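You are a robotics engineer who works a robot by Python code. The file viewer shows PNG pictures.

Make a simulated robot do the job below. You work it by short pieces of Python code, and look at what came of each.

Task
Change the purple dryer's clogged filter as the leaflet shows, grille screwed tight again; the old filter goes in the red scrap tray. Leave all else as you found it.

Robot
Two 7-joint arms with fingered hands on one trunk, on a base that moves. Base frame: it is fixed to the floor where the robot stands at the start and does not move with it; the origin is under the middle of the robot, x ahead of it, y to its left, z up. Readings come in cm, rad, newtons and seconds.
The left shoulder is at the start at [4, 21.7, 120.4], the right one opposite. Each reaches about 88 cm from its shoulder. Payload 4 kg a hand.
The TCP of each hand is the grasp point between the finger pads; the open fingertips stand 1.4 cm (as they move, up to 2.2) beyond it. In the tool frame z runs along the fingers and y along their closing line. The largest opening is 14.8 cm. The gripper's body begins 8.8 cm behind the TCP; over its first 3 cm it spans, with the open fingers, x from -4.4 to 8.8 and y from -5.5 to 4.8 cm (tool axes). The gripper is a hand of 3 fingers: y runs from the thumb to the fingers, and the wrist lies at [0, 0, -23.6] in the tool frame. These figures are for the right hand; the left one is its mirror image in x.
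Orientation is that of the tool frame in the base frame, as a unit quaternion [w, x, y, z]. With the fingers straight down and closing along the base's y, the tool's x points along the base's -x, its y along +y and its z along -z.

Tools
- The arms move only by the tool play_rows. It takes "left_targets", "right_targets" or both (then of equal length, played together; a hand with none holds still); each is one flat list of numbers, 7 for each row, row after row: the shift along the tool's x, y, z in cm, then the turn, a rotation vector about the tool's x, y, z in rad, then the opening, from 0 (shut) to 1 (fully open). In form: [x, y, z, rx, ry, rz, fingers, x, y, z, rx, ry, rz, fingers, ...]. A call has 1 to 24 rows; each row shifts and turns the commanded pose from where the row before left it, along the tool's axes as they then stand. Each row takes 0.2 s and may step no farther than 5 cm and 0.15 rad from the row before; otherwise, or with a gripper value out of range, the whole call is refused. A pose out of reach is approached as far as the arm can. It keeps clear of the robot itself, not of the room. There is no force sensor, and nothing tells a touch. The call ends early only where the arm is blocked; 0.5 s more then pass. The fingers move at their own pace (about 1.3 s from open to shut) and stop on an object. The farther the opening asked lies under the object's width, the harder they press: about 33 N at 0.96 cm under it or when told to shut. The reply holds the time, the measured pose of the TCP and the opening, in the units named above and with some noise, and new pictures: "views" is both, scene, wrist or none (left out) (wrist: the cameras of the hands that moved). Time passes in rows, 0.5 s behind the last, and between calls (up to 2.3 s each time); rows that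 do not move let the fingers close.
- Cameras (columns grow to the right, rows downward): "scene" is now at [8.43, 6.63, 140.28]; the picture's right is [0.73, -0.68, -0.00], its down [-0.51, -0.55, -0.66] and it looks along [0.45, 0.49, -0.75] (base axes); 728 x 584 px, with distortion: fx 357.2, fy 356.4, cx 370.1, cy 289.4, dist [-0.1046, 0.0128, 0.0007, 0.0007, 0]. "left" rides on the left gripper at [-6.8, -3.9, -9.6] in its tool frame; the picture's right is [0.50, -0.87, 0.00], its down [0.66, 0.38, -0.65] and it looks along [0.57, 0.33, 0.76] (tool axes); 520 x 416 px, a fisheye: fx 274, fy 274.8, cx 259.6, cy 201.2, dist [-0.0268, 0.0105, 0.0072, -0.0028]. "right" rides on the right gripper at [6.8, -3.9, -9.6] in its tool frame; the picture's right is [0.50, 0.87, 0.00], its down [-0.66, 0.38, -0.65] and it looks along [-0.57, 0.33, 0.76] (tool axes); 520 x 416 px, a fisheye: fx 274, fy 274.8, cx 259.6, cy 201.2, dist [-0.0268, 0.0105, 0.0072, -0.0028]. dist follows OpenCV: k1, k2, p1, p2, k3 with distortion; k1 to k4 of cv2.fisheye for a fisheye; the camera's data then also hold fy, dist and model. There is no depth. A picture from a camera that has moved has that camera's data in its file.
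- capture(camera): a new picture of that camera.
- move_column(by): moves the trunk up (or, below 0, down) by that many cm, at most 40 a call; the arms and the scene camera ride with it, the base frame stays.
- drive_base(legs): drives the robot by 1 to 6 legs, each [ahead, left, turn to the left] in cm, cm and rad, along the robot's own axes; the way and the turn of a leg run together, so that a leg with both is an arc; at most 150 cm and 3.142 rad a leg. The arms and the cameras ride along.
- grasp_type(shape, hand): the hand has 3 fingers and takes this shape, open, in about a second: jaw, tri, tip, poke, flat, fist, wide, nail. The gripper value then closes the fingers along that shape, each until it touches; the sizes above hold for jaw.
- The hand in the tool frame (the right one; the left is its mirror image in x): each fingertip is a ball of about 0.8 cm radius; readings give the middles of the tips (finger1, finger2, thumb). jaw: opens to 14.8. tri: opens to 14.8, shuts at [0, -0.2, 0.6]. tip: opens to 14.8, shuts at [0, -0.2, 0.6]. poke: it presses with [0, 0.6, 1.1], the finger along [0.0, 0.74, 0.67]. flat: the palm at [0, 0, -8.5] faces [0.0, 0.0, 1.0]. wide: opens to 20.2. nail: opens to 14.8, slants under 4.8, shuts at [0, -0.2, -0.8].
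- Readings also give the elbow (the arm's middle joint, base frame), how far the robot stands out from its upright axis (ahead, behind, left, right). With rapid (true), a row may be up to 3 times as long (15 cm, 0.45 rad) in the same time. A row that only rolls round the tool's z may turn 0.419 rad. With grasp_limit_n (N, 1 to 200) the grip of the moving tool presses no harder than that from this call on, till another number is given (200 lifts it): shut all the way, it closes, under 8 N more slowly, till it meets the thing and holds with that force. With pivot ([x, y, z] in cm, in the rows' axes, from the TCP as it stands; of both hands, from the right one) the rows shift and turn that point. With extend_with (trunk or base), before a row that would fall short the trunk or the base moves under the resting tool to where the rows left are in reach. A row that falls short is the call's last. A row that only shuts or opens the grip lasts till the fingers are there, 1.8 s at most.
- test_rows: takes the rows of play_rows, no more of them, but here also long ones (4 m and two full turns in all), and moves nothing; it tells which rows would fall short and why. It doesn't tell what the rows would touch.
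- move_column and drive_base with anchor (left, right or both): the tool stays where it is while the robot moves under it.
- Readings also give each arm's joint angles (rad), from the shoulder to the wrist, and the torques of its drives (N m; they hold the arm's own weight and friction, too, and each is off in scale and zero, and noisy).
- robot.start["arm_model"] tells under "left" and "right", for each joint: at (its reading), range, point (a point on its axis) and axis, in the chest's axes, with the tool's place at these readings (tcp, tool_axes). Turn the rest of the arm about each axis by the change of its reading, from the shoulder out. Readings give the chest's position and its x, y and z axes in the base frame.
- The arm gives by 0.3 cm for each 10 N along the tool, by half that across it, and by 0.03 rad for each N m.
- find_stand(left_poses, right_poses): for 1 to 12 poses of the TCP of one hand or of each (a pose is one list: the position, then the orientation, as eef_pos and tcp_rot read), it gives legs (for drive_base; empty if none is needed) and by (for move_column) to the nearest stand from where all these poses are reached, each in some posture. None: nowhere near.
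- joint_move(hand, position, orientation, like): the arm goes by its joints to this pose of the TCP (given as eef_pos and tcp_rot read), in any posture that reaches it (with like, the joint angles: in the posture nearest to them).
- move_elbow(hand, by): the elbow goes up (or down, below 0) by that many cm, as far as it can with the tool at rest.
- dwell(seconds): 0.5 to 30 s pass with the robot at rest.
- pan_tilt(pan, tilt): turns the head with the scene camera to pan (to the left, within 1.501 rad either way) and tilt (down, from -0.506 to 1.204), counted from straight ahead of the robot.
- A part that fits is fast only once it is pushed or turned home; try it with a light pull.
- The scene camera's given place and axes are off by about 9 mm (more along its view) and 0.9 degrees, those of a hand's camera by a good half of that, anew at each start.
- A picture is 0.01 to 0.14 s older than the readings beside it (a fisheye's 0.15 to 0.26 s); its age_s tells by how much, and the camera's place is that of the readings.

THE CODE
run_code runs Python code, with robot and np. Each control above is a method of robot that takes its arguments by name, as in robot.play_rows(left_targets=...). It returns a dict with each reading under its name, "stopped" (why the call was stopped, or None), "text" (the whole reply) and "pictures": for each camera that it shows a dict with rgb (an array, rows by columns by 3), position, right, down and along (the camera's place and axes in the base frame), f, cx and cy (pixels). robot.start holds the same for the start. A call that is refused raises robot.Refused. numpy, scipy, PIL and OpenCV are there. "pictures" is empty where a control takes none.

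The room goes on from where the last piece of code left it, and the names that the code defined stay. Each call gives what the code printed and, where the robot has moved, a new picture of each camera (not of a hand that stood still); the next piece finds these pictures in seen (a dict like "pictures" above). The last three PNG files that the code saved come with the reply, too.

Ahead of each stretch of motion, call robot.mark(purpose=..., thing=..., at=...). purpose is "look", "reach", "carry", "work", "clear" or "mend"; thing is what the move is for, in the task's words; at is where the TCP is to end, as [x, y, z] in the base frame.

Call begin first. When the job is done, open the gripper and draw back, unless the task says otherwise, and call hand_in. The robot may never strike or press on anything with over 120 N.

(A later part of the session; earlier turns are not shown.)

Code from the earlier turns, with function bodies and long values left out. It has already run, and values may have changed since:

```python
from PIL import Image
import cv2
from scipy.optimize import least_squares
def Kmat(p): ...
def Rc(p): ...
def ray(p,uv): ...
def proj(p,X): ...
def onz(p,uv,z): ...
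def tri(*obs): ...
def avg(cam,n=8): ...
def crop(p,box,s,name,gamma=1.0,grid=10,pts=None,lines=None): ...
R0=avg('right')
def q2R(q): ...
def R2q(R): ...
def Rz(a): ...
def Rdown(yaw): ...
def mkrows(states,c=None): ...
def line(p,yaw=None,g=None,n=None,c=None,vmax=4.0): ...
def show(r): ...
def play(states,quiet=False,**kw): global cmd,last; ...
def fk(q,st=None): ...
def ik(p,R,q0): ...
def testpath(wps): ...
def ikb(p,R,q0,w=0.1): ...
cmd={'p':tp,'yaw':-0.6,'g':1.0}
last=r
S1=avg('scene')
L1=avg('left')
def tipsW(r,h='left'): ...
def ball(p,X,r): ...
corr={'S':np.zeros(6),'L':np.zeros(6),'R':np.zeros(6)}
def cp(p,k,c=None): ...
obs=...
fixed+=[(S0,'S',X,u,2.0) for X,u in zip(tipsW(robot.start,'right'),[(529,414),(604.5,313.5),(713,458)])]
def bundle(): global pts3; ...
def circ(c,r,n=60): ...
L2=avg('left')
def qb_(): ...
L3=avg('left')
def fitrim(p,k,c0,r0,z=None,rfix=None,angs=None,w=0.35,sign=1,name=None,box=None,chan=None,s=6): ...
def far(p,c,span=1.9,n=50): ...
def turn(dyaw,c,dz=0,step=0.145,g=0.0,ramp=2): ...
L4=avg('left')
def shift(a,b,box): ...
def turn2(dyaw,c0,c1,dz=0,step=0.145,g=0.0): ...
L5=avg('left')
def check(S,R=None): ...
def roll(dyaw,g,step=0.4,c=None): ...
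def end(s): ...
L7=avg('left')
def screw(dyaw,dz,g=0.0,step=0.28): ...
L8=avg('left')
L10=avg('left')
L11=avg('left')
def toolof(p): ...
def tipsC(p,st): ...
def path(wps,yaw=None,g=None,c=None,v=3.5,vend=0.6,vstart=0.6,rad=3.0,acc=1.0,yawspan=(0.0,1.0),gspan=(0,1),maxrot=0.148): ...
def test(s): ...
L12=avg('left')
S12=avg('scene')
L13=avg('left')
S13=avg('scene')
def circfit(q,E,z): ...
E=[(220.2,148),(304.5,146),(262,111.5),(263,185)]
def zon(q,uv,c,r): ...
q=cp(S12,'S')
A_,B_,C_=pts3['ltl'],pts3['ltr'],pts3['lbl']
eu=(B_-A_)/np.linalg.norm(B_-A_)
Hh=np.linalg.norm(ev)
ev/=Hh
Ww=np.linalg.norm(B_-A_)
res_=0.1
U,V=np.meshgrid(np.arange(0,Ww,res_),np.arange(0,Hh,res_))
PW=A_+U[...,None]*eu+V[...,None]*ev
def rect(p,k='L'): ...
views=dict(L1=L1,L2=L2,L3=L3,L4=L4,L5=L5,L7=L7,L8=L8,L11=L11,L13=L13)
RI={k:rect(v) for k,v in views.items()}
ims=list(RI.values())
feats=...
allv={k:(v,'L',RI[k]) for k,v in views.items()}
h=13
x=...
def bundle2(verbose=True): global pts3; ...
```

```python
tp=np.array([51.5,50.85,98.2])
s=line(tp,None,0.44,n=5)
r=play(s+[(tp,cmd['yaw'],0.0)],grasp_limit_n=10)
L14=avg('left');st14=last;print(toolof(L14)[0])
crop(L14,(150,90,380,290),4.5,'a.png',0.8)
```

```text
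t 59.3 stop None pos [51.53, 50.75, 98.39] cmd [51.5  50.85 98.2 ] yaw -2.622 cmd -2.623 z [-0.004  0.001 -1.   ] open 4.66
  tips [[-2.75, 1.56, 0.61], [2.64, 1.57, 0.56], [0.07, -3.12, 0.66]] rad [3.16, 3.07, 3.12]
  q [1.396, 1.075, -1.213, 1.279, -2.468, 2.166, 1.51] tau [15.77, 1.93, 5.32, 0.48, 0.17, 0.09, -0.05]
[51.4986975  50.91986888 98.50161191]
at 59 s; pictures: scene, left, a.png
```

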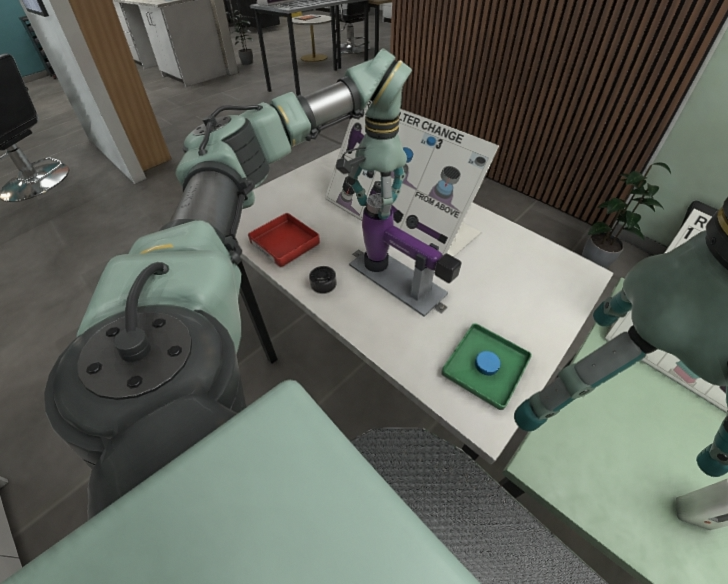

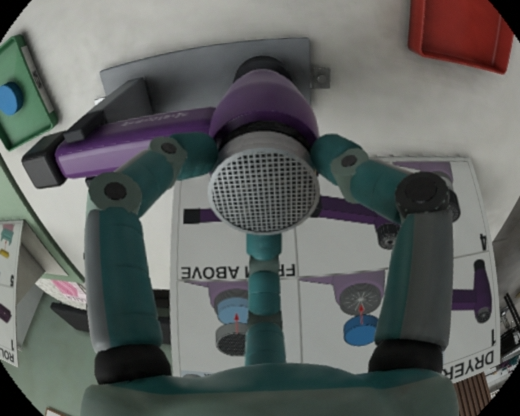

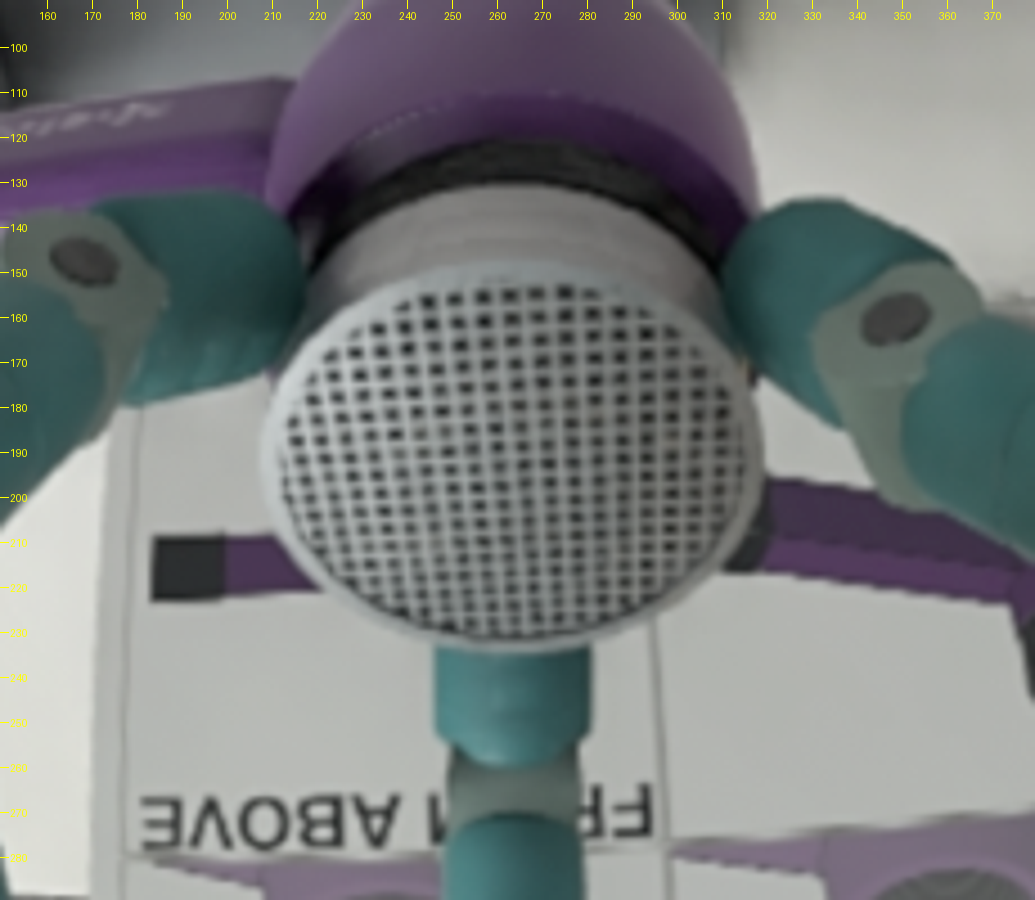

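```python
PM=np.array([38.5,40.0,81.1])
robot.mark(purpose='carry',thing='mesh cap',at=PM.tolist())
r=play(line(cmd['p']+[0,0,3.3],n=6))
L15=avg('left');S15=avg('scene');R15=avg('right');check(S15,R15)
crop(L15,(150,70,380,270),4.5,'a.png',0.8)
crop(S15,(345,170,415,240),12,'b.png',0.7)
crop(R15,(375,265,435,325),12,'c.png',0.7)
```

```text
t 60.9 stop None pos [51.68, 51.03, 101.62] cmd [ 51.5   50.85 101.5 ] yaw -2.622 cmd -2.623 z [-0.004  0.001 -1.   ] open 4.67
  tips [[-2.74, 1.76, 0.58], [2.41, 1.48, 0.6], [0.07, -3.12, 0.66]] rad [3.26, 2.83, 3.12]
  q [1.491, 1.075, -1.257, 1.269, -2.492, 2.25, 1.457] tau [16.3, 0.18, 4.92, 0.53, -0.03, 0.13, -0.15]
plate [-0.14  0.82] barrel [0.27 0.53] hend [0.02 1.34] R plate [0.07 0.25] R barrel [-0.2   0.33] R hend [-0.04  0.33]
at 61 s; pictures: scene, left, a.png, b.png, c.png
```

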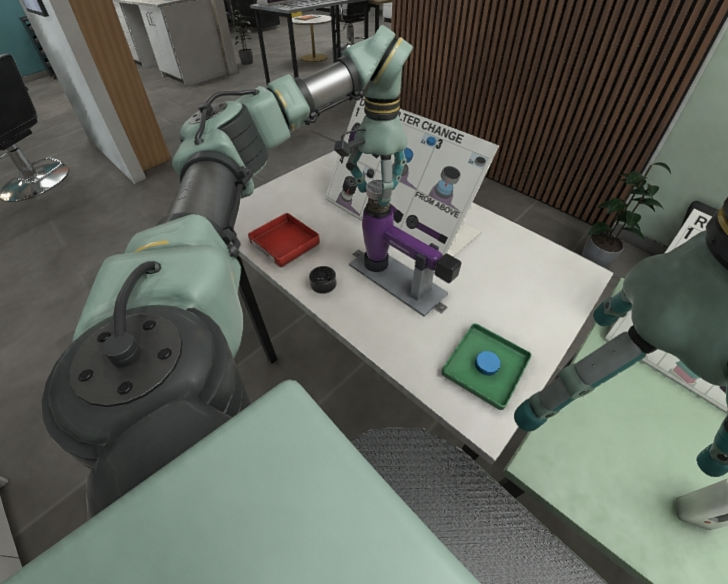

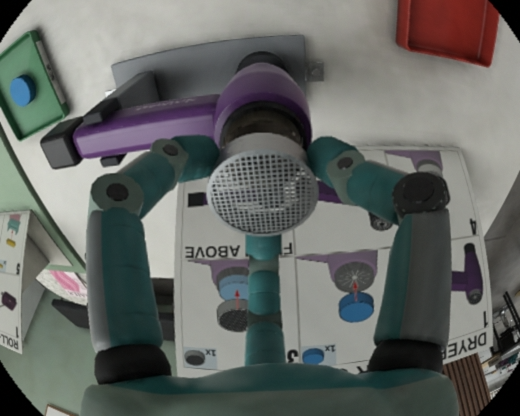

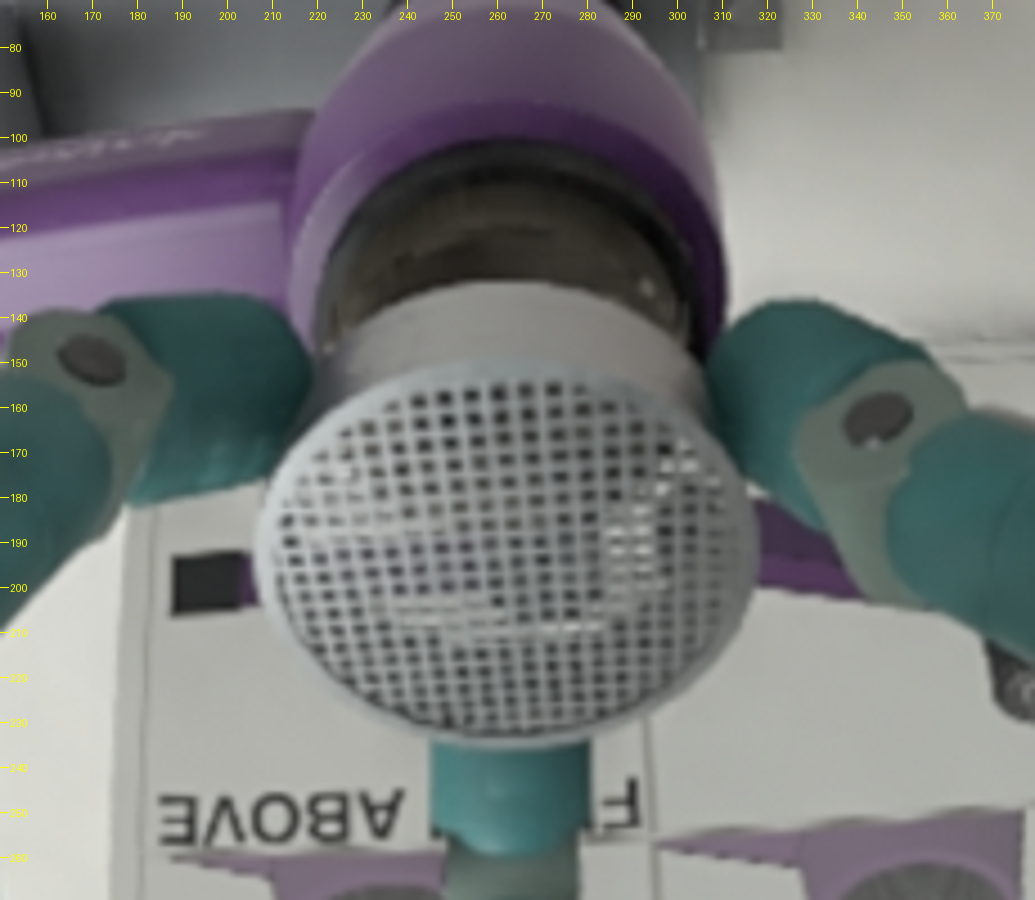

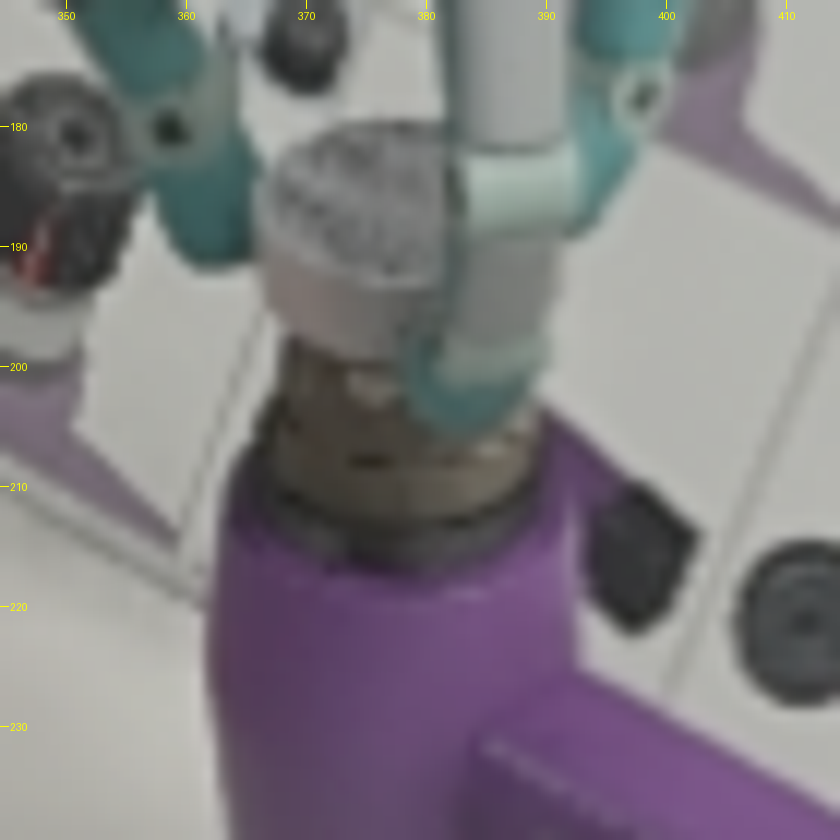

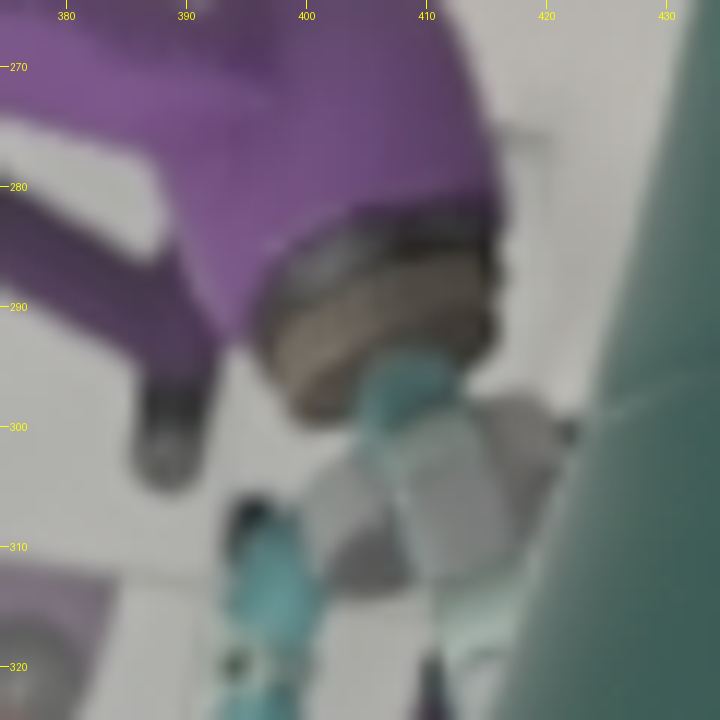

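```python
q=cp(S13,'S');print([onz(q,(321.8,273.3),z).round(2) for z in (82.8,83.1,83.4)])
q=cp(S1,'S');print('ref on dryer',[onz(q,(377.6,196.9),z).round(2) for z in (99.0,99.15,99.3)])
print('grille bottom in hand', zon(cp(L12,'L'),(261.5,120),onz(cp(L12,'L'),(261.8,211),83.3)[:2],2.9), zon(cp(L3,'L'),(256.7,115),onz(cp(L3,'L'),(256.7,207.3),99.1)[:2],2.9))
PM=np.array([38.5,40.0,81.25])
s=path([(PM[0],PM[1],102),PM],vend=0.3,acc=0.6,rad=5)
test(s)
r=play(s)
L16=avg('left');S16=avg('scene');R16=avg('right');print(toolof(L16)[0])
crop(L16,(150,70,380,270),4.5,'a.png',0.8)
crop(S16,(345,170,415,240),12,'b.png',0.7)
crop(R16,(375,265,435,325),12,'c.png',0.7)
```

```text
[array([38.49, 55.18, 82.8 ]), array([38.34, 54.93, 83.1 ]), array([38.18, 54.68, 83.4 ])]
ref on dryer [array([51.37, 50.98, 99.  ]), array([51.21, 50.82, 99.15]), array([51.06, 50.66, 99.3 ])]
grille bottom in hand 79.99 95.78
15 every row is in reach
left fingertips at the last pose, as now bent (base frame): [[37.0, 37.1, 80.8], [41.5, 39.9, 80.8], [37.1, 42.6, 80.8]]
t 64.2 stop None pos [38.76, 39.95, 81.5] cmd [38.5  40.   81.25] yaw -2.624 cmd -2.623 z [-0.002 -0.001 -1.   ] open 4.69
  tips [[-2.74, 1.76, 0.58], [2.47, 1.42, 0.53], [0.07, -3.12, 0.66]] rad [3.26, 2.85, 3.12]
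  q [0.785, 1.218, -1.1, 1.95, -2.423, 1.693, 2.271] tau [8.49, 6.76, 4.64, 0.45, 0.07, -0.02, 0.06]
[38.49140493 39.86647251 81.63238511]
at 64 s; pictures: scene, left, a.png, b.png, c.png
```

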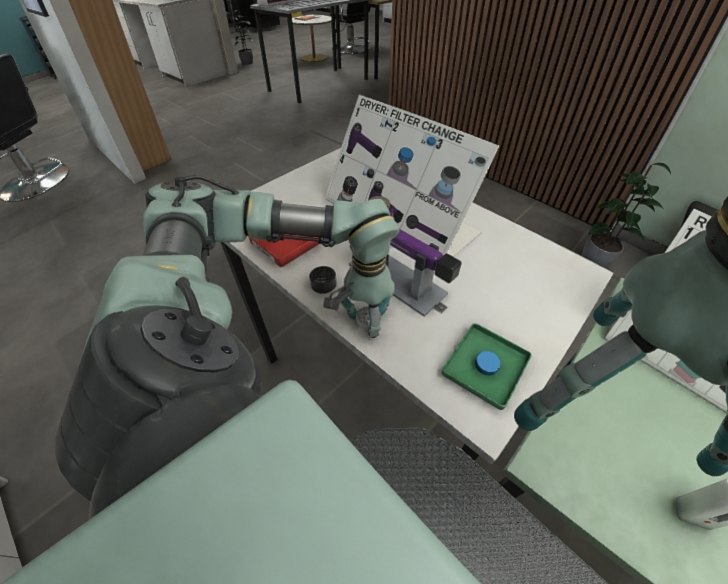

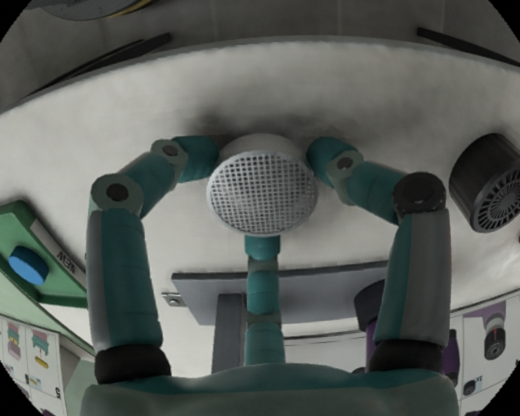

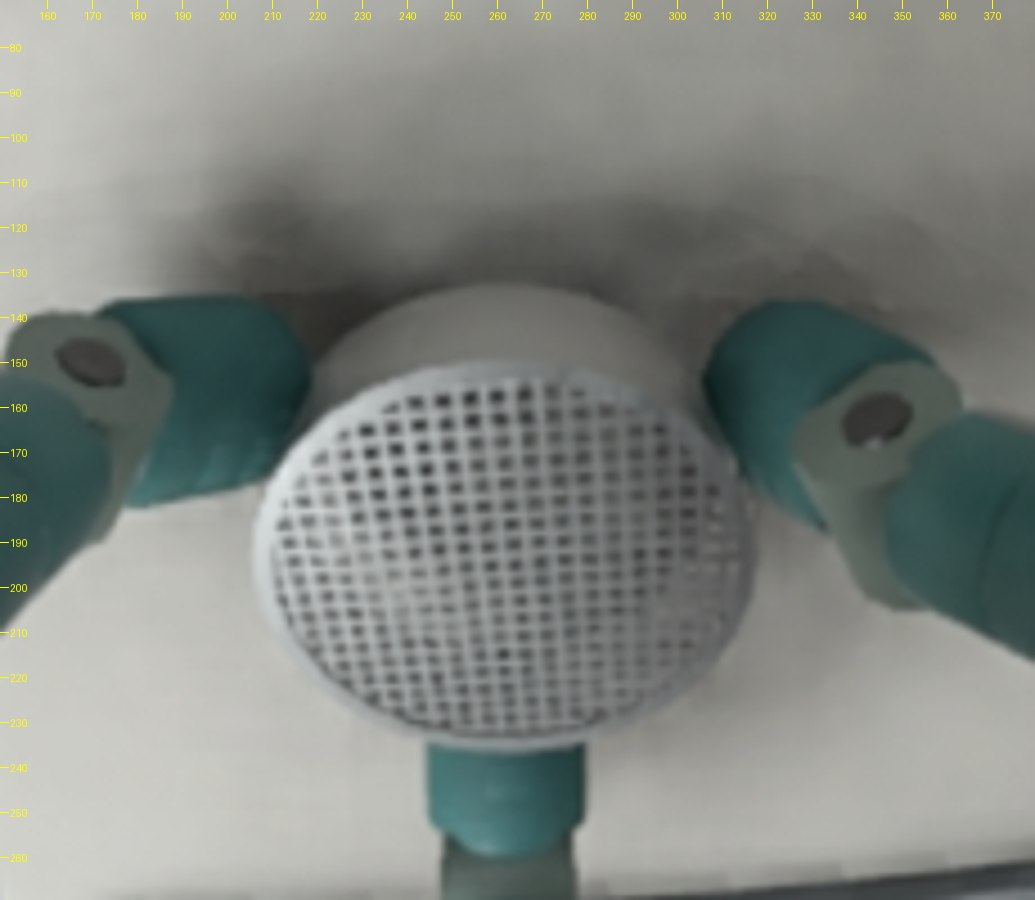

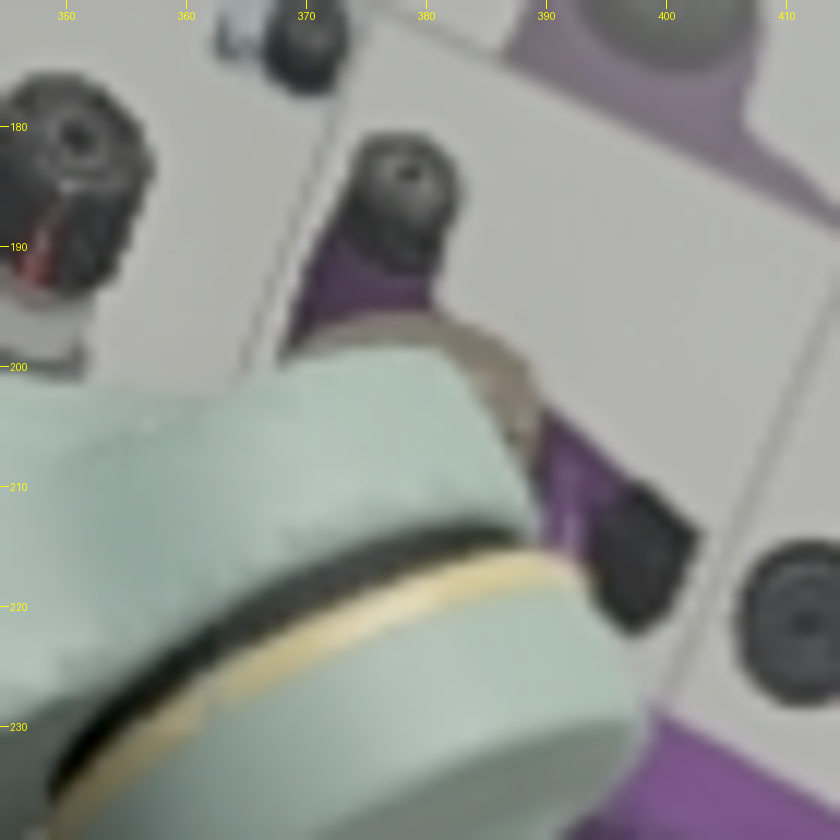

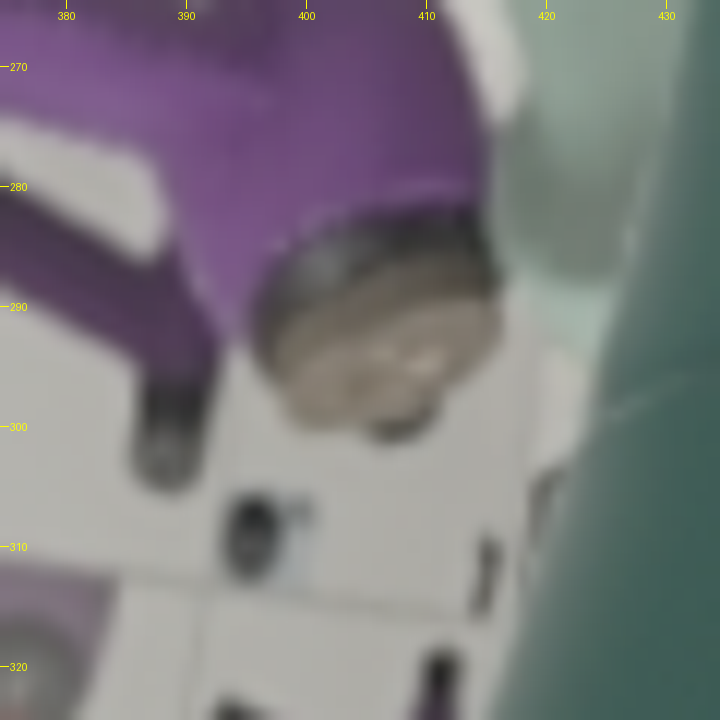

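```python
robot.mark(purpose='clear',thing='mesh cap',at=[38.5,40,86])
r=play([(cmd['p'].copy(),cmd['yaw'],0.45)],quiet=True)
robot.mark(purpose='reach',thing='old clogged filter',at=[51.5,50.85,98.0])
s=path([(38.5,40,103.5),(51.5,50.85,102.3)],vend=0.8,acc=0.9,rad=4)
r=play(s)
L17=avg('left');S17=avg('scene');print(toolof(L17)[0])
crop(L17,(190,80,340,230),7,'a.png',0.8)
crop(S17,(290,170,420,340),6,'b.png',0.7)
```

```text
t 69.2 stop None pos [51.56, 50.92, 102.41] cmd [ 51.5   50.85 102.3 ] yaw -2.624 cmd -2.623 z [-0.004 -0.001 -1.   ] open 6.7
  tips [[-3.57, 1.93, 0.62], [3.75, 2.04, 0.63], [0.04, -4.09, 0.55]] rad [4.06, 4.27, 4.09]
  q [1.496, 1.07, -1.234, 1.262, -2.524, 2.288, 1.428] tau [15.68, 0.63, 5.88, 0.47, -0.02, -0.01, -0.01]
[ 51.57376182  50.93479958 102.5251763 ]
at 69 s; pictures: scene, left, a.png, b.png
```

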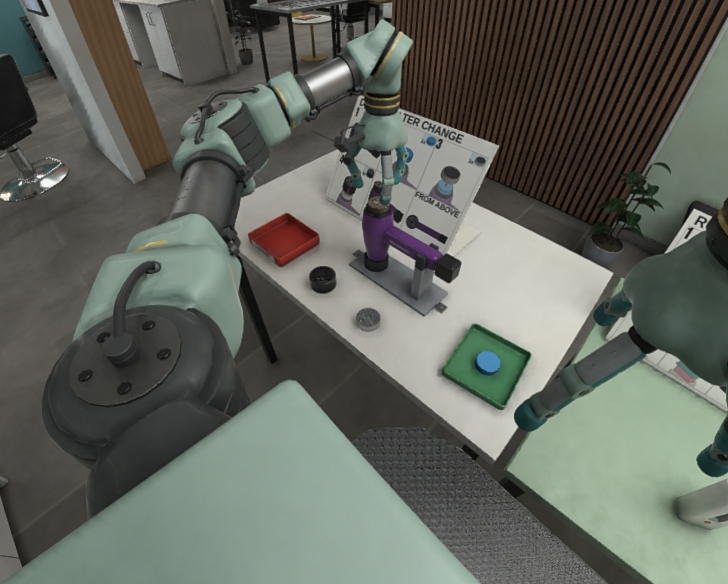

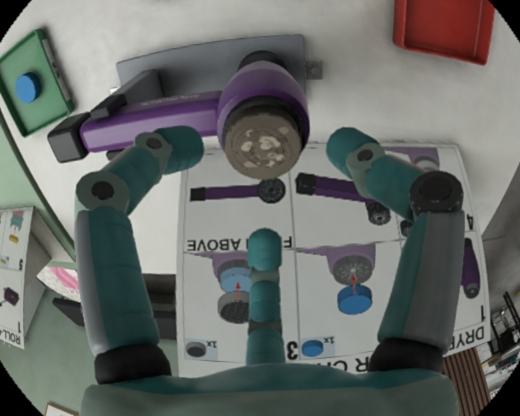

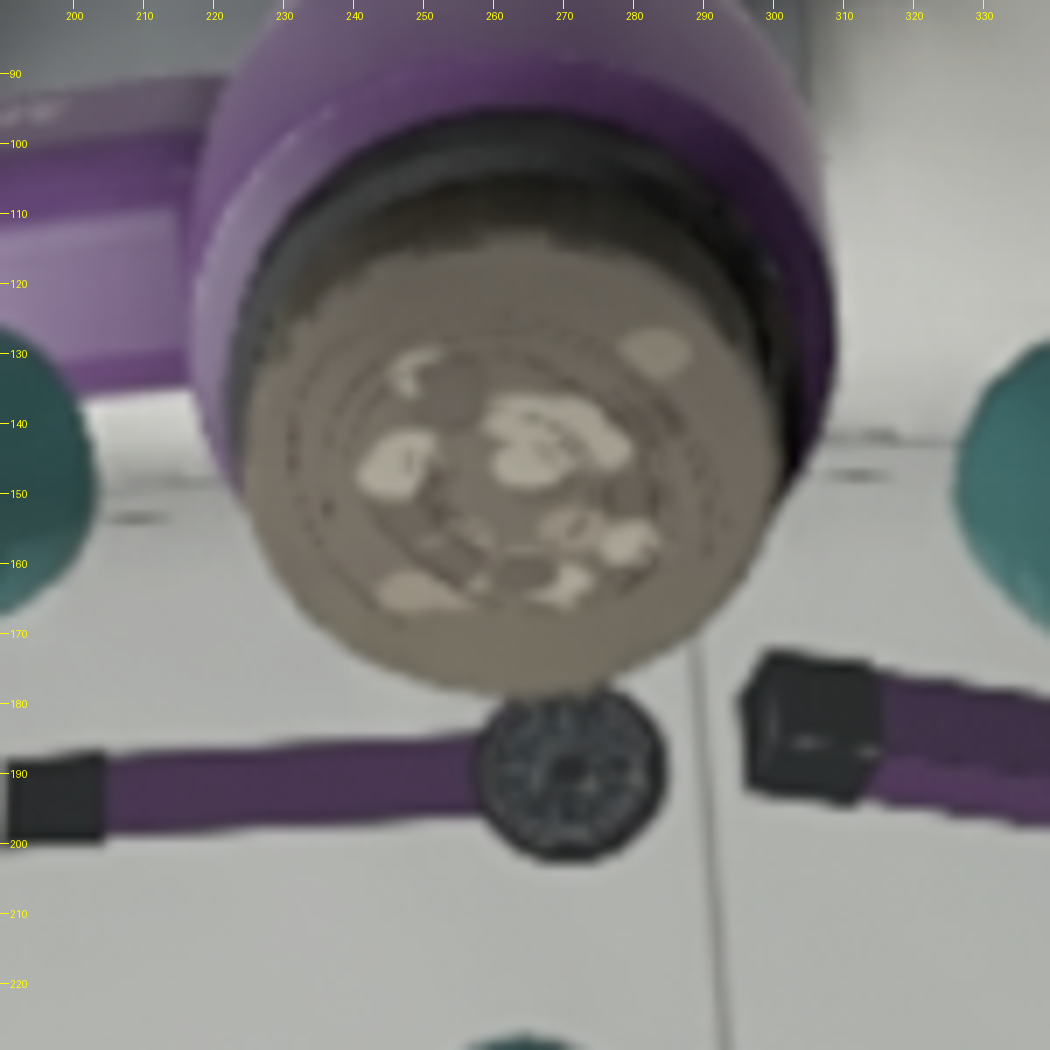

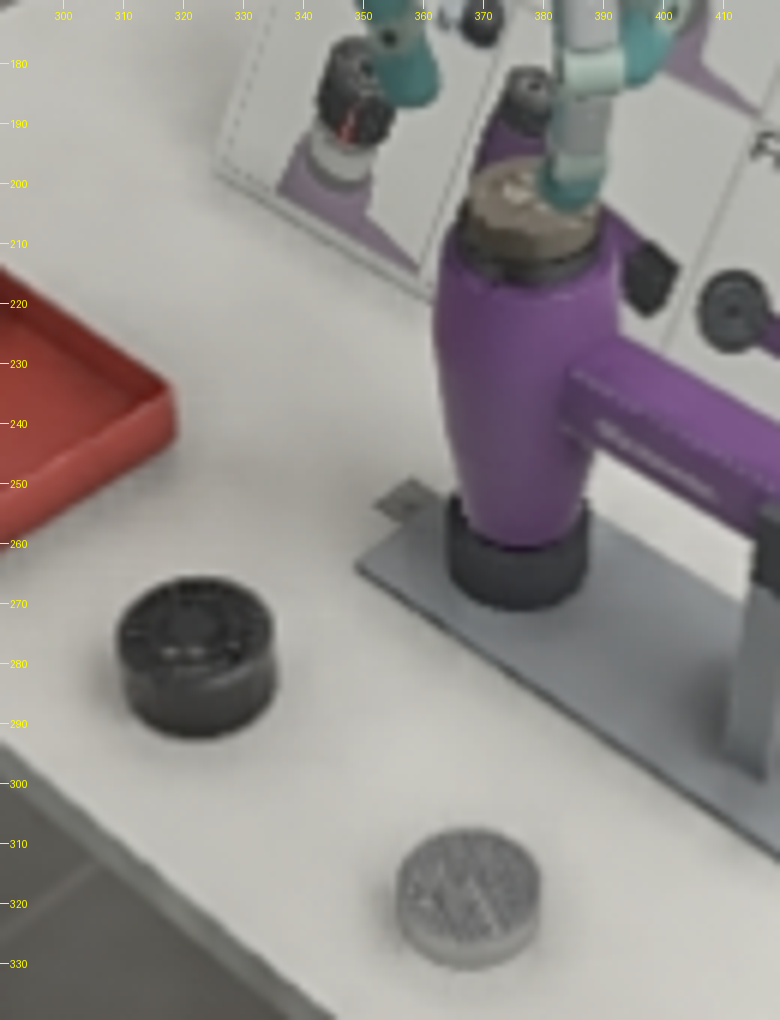

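```python
q=cp(L17,'L');E17=[(224.3,146),(301.2,145),(262.5,113.3),(263,179)]
for z in (98.0,98.2,98.4,98.6): print(z,circfit(q,E17,z))
for z in (98.0,98.2,98.4):
    x=circfit(q,E17,z);print(z,'bottom',zon(q,(263,104.3),x[:2],x[2]),'neck bottom',zon(q,(263,94.8),x[:2],2.55))
print('cap top from two views')
E14=[(207.3,191),(319.3,190),(263,147),(263,234.5)]
for z in (98.6,98.8,99.0): print(z,circfit(cp(L13,'L'),E,z),circfit(cp(L14,'L'),E14,z))
q=cp(S17,'S');print([onz(q,(378.2,202),z).round(2) for z in (98.0,98.2,98.4)])
```

```text
98.0 [51.742 50.862  2.288]
98.2 [51.627 50.861  2.256]
98.4 [51.513 50.859  2.224]
98.6 [51.398 50.858  2.192]
98.0 bottom 96.6 neck bottom 95.54
98.2 bottom 96.82 neck bottom 95.88
98.4 bottom 97.04 neck bottom 96.22
cap top from two views
98.6 [51.789 50.861  2.587] [51.539 50.842  2.581]
98.8 [51.672 50.86   2.551] [51.372 50.84   2.528]
99.0 [51.555 50.859  2.516] [51.206 50.837  2.474]
[array([51.6, 51. , 98. ]), array([51.4 , 50.79, 98.2 ]), array([51.19, 50.58, 98.4 ])]
at 69 s; pictures: none, as the robot has not moved
```

```python
tp=np.array([51.45,50.82,98.1])
s=line(tp,None,0.40,n=5)
r=play(s+[(tp,cmd['yaw'],0.0)],grasp_limit_n=8)
L18=avg('left');st18=last;print(toolof(L18)[0])
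crop(L18,(150,90,380,290),4.5,'a.png',0.8)
```

```text
t 71.8 stop None pos [51.47, 50.79, 98.38] cmd [51.45 50.82 98.1 ] yaw -2.624 cmd -2.623 z [-0.001 -0.002 -1.   ] open 4.53
  tips [[-2.69, 1.6, 0.61], [2.66, 1.53, 0.57], [0.01, -3.12, 0.6]] rad [3.13, 3.07, 3.12]
  q [1.374, 1.079, -1.178, 1.288, -2.489, 2.18, 1.503] tau [14.61, 1.29, 5.01, 0.19, 0.12, -0.04, -0.03]
[51.46787611 50.94375703 98.44562553]
at 72 s; pictures: scene, left, a.png
```

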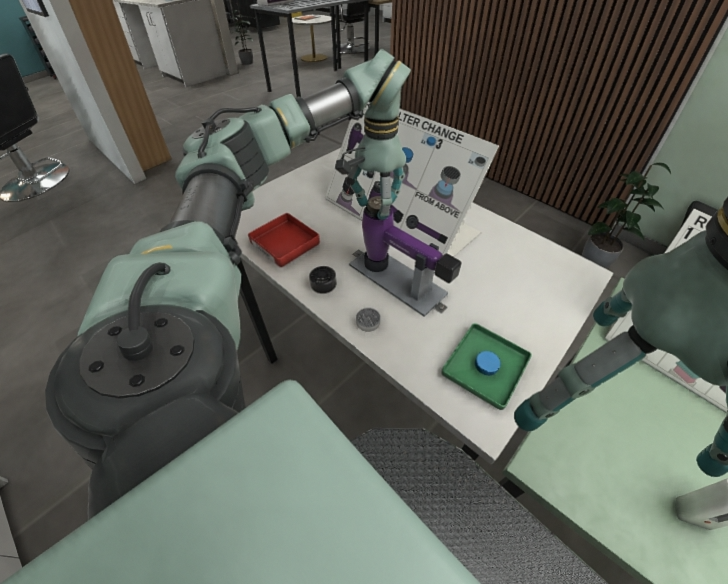

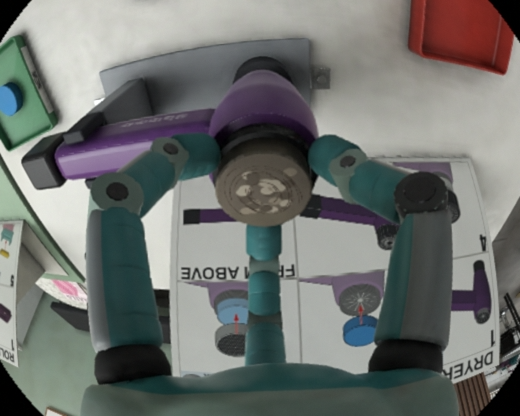

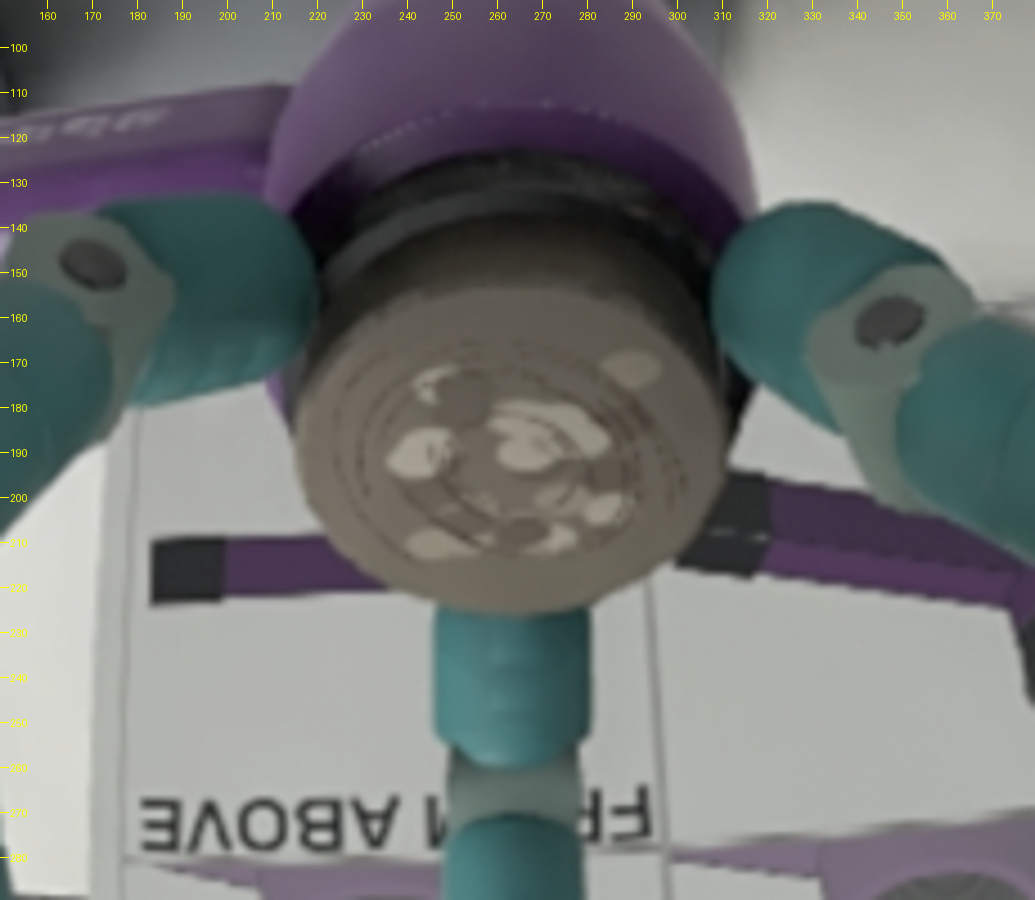

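```python
PR=np.array([39.6,73.0,82.0])
robot.mark(purpose='carry',thing='old clogged filter',at=PR.tolist())
r=play(line(cmd['p']+[0,0,2.8],n=6))
L19=avg('left');S19=avg('scene');R19=avg('right');check(S19,R19)
crop(L19,(150,70,380,270),4.5,'a.png',0.8)
crop(S19,(345,170,415,240),12,'b.png',0.7)
crop(R19,(375,265,435,325),12,'c.png',0.7)
print(np.mean([pts3[k] for k in ('r1','r2','r3','r4')],0))
s=path([(PR[0],PR[1],101.5),PR],yaw=4.0,vend=0.4,acc=0.7,rad=8);test(s)
```

```text
t 73.5 stop None pos [51.49, 50.88, 101.06] cmd [ 51.45  50.82 100.9 ] yaw -2.622 cmd -2.623 z [ 0.001 -0.002 -1.   ] open 4.25
  tips [[-2.36, 1.36, 0.57], [2.23, 1.18, 0.47], [0.08, -2.82, 0.55]] rad [2.72, 2.52, 2.82]
  q [1.456, 1.075, -1.216, 1.276, -2.51, 2.251, 1.457] tau [16.21, 0.49, 5.44, 0.59, 0.0, 0.18, -0.11]
plate [-0.12  0.79] barrel [0.17 0.13] hend [0.01 1.35] R plate [0.05 0.25] R barrel [-0.12  0.33] R hend [-0.03  0.29] 
[39.64155941 73.12135076 82.59233975]
16 every row is in reach
left fingertips at the last pose, as now bent (base frame): [[39.2, 70.2, 81.7], [42.1, 73.8, 81.7], [37.5, 74.8, 81.7]]
at 73 s; pictures: scene, left, a.png, b.png, c.png
```

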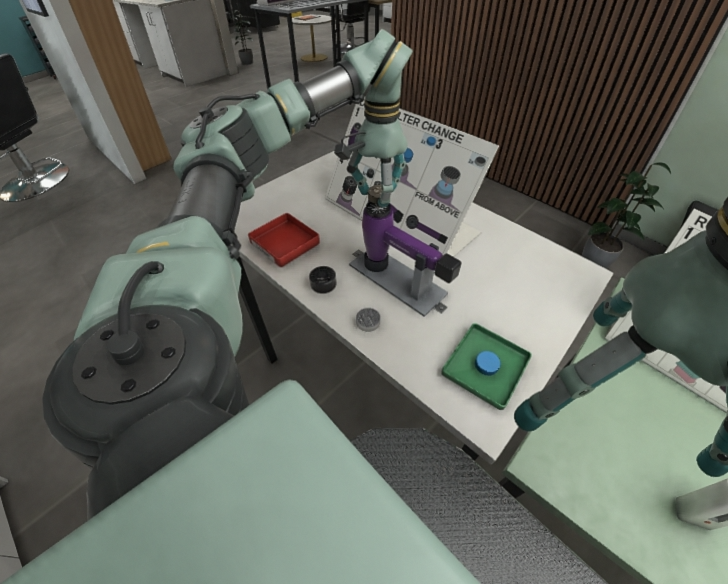

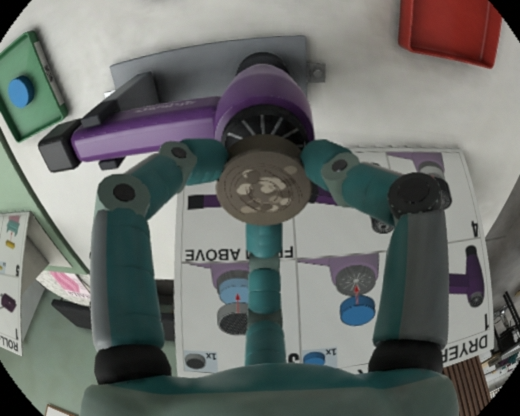

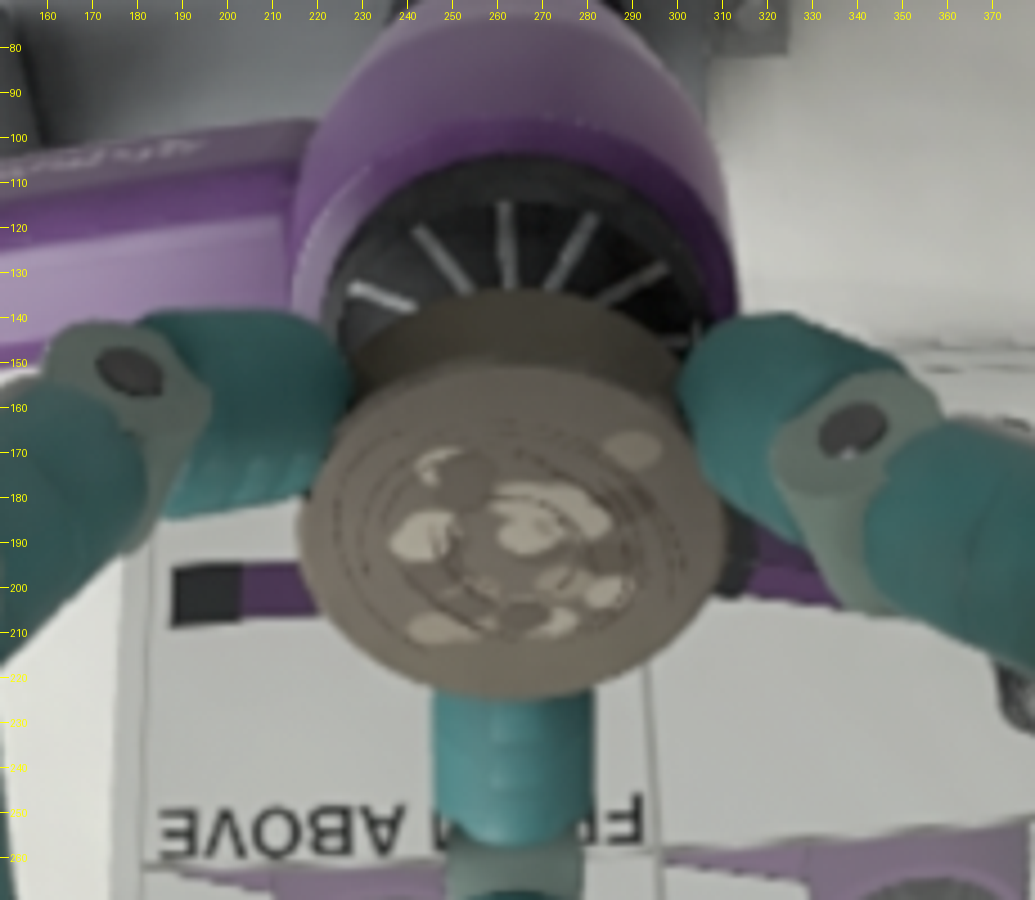

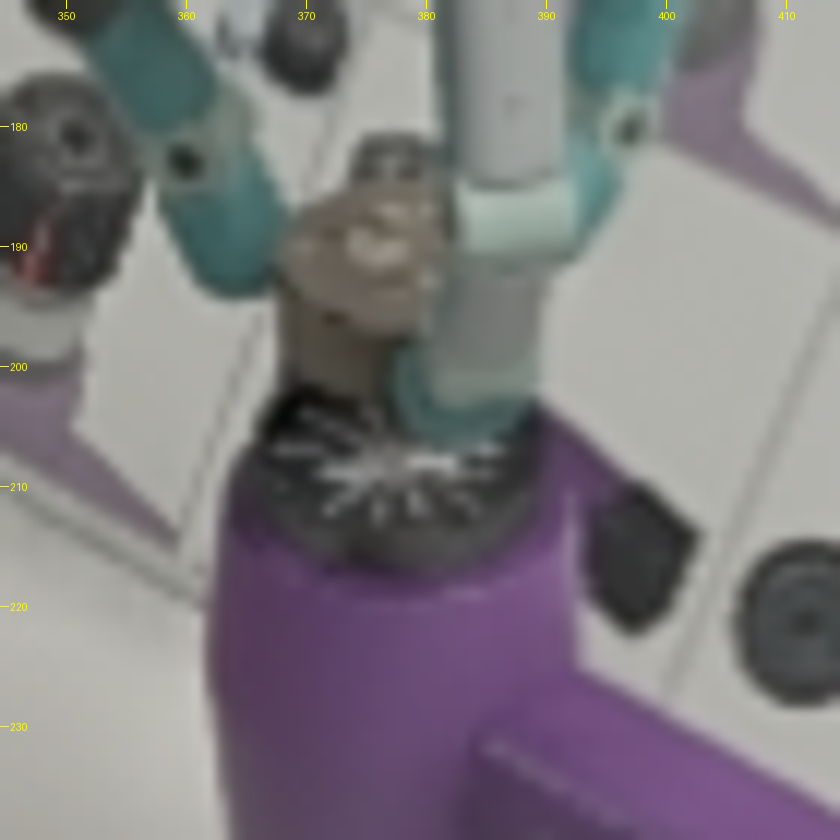

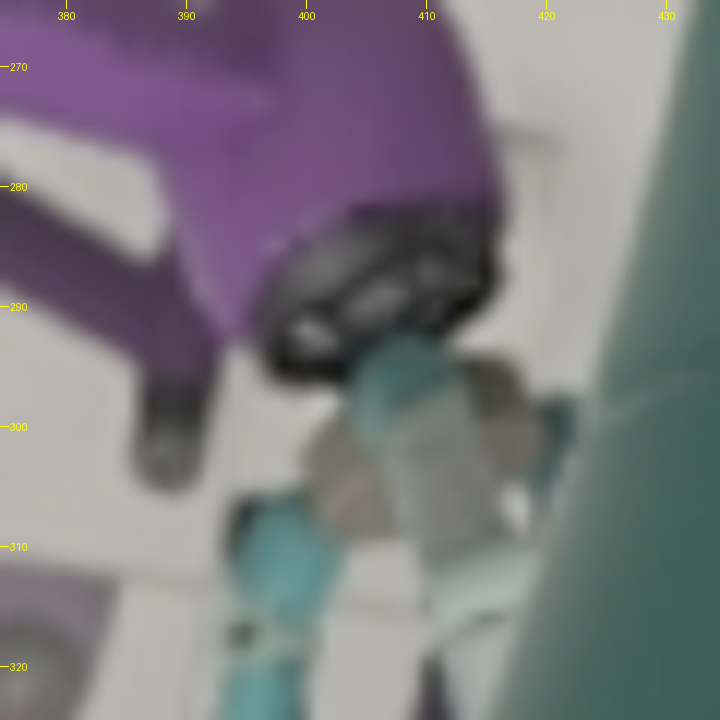

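```python
PR=np.array([39.65,72.9,81.8])
s=path([(PR[0],PR[1],101.0),PR],yaw=3.2,vend=0.35,acc=0.7,rad=9,yawspan=(0,0.7))
for x in s: print(x[0].round(1),end=' ')
test(s)
r=play(s)
L20=avg('left');S20=avg('scene');R20=avg('right');print(toolof(L20)[0])
crop(S20,(345,170,415,240),12,'b.png',0.7)
crop(R20,(375,265,435,325),12,'c.png',0.7)
```

```text
[ 51.   51.6 100.9] [ 50.3  53.  100.9] [ 49.2  55.  100.9] [ 47.9  57.5 100.9] [ 46.3  60.5 100.9] [ 44.7  63.5 101. ] [ 43.1  66.4 100.9] [ 41.6  69.3 100.2] [40.3 71.7 98.2] [39.7 72.8 95. ] [39.6 72.9 91.7] [39.6 72.9 88.4] [39.6 72.9 85.8] [39.6 72.9 83.8] [39.6 72.9 82.5] [39.6 72.9 81.8] 16 every row is in reach
left fingertips at the last pose, as now bent (base frame): [[37.4, 71.3, 81.4], [42.0, 71.7, 81.4], [39.5, 75.7, 81.4]]
t 77.7 stop None pos [39.83, 72.85, 81.87] cmd [39.65 72.9  81.8 ] yaw -3.080 cmd -3.083 z [ 0.  0. -1.] open 4.18
  tips [[-2.36, 1.36, 0.57], [2.28, 1.3, 0.51], [0.08, -2.82, 0.55]] rad [2.72, 2.62, 2.82]
  q [1.04, 1.148, -1.192, 0.534, -2.053, 1.587, 0.511] tau [11.13, 7.68, 2.79, -0.01, 0.13, 0.0, 0.01]
[39.66393869 72.77577838 82.17680632]
at 78 s; pictures: scene, left, b.png, c.png
```

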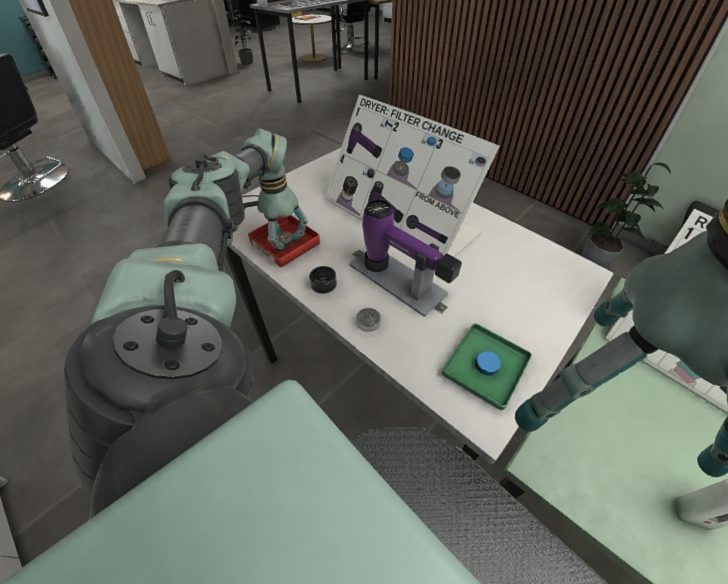

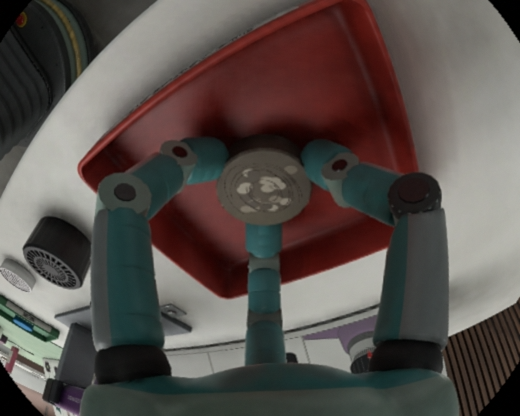

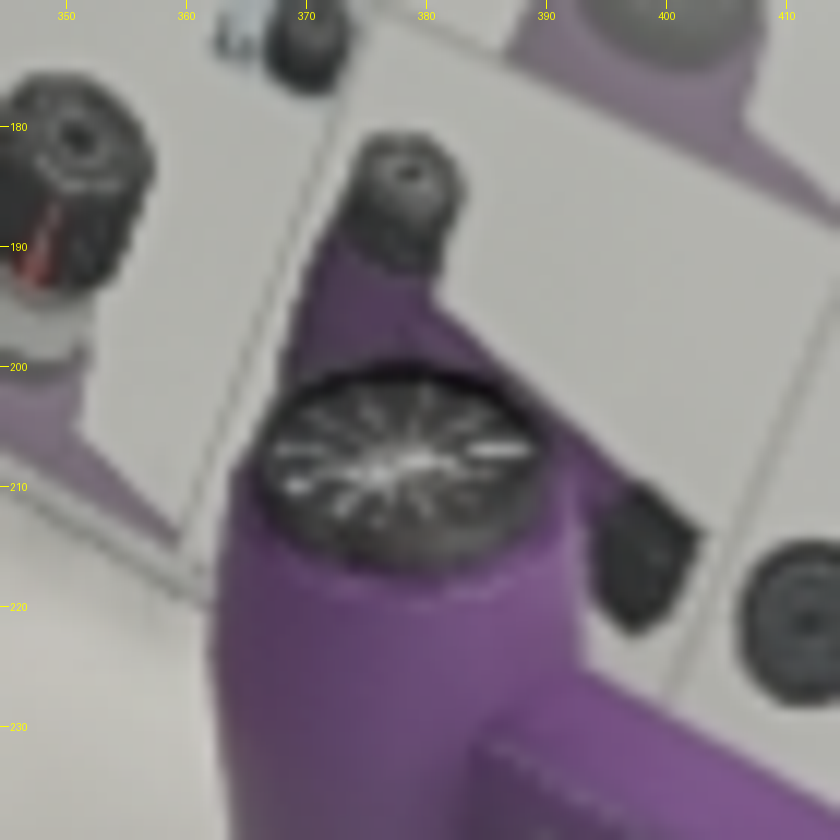

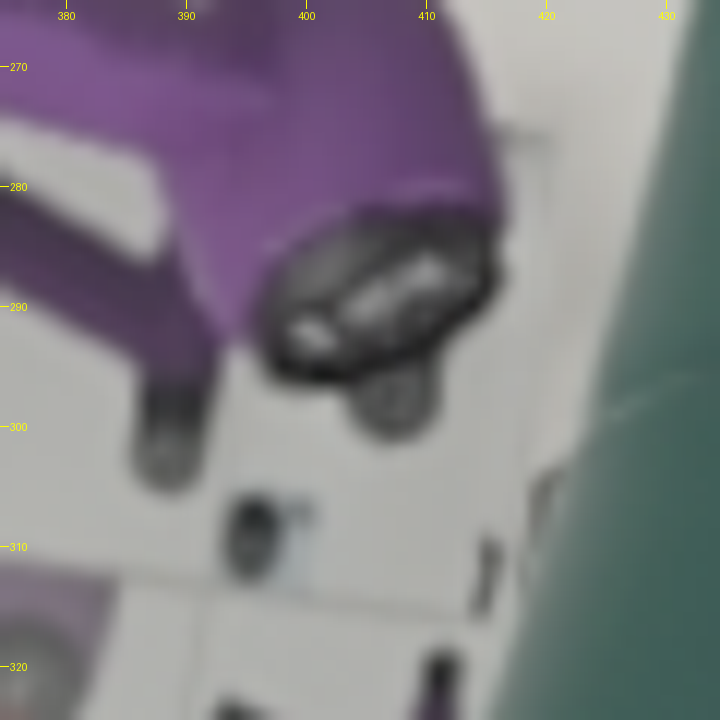

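```python
robot.mark(purpose='clear',thing='old clogged filter',at=[39.6,72.9,88])
r=play([(cmd['p'].copy(),cmd['yaw'],0.38)],quiet=True)
NF=np.array([48.3,16.55,86.0])
robot.mark(purpose='reach',thing='new blue filter',at=[48.3,16.55,81.6])
s=path([(39.0,72.0,95),(36.5,50,95),(38,27,95),(48.3,16.55,94),NF],yaw=3.3,g=0.44,vend=0.8,acc=1.0,rad=6,v=4.5,gspan=(0.3,0.8))
for x in s: print(x[0].round(1),end=' ')
test(s)
r=play(s)
L21=avg('left');S21=avg('scene');print(toolof(L21)[0])
crop(L21,(190,80,340,230),7,'a.png',0.8)
crop(S21,(230,190,350,300),7,'b.png',0.7)
```

```text
[39.6 72.8 82.9] [39.5 72.7 84.8] [39.4 72.5 87.8] [39.2 72.1 91.6] [38.7 69.2 94.6] [38.2 64.9 95. ] [37.7 60.5 95. ] [37.2 56.2 95. ] [36.8 51.8 95. ] [36.8 47.5 95. ] [37.  43.1 95. ] [37.2 38.7 95. ] [37.5 34.4 95. ] [38.1 30.  95. ] [39.7 26.  94.8] [42.4 22.6 94.6] [45.4 19.5 94.2] [47.9 16.9 92.5] [48.3 16.6 89.4] [48.3 16.6 87.2] [48.3 16.6 86. ] 21 every row is in reach
left fingertips at the last pose, as now bent (base frame): [[45.7, 14.3, 85.6], [51.8, 15.3, 85.7], [47.9, 20.1, 85.6]]
t 84.6 stop None pos [48.57, 16.48, 86.26] cmd [48.3  16.55 86.  ] yaw -2.983 cmd -2.983 z [-0.     0.002 -1.   ] open 6.5
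  tips [[-3.5, 2.0, 0.61], [3.38, 2.0, 0.48], [0.03, -4.01, 0.56]] rad [4.03, 3.93, 4.01]
  q [1.18, 0.613, -1.34, 1.782, -2.55, 2.002, 2.189] tau [17.51, 1.16, 5.82, 1.02, 0.13, -0.03, -0.1]
[48.48182294 16.5595191  86.22046994]
at 85 s; pictures: scene, left, a.png, b.png
```

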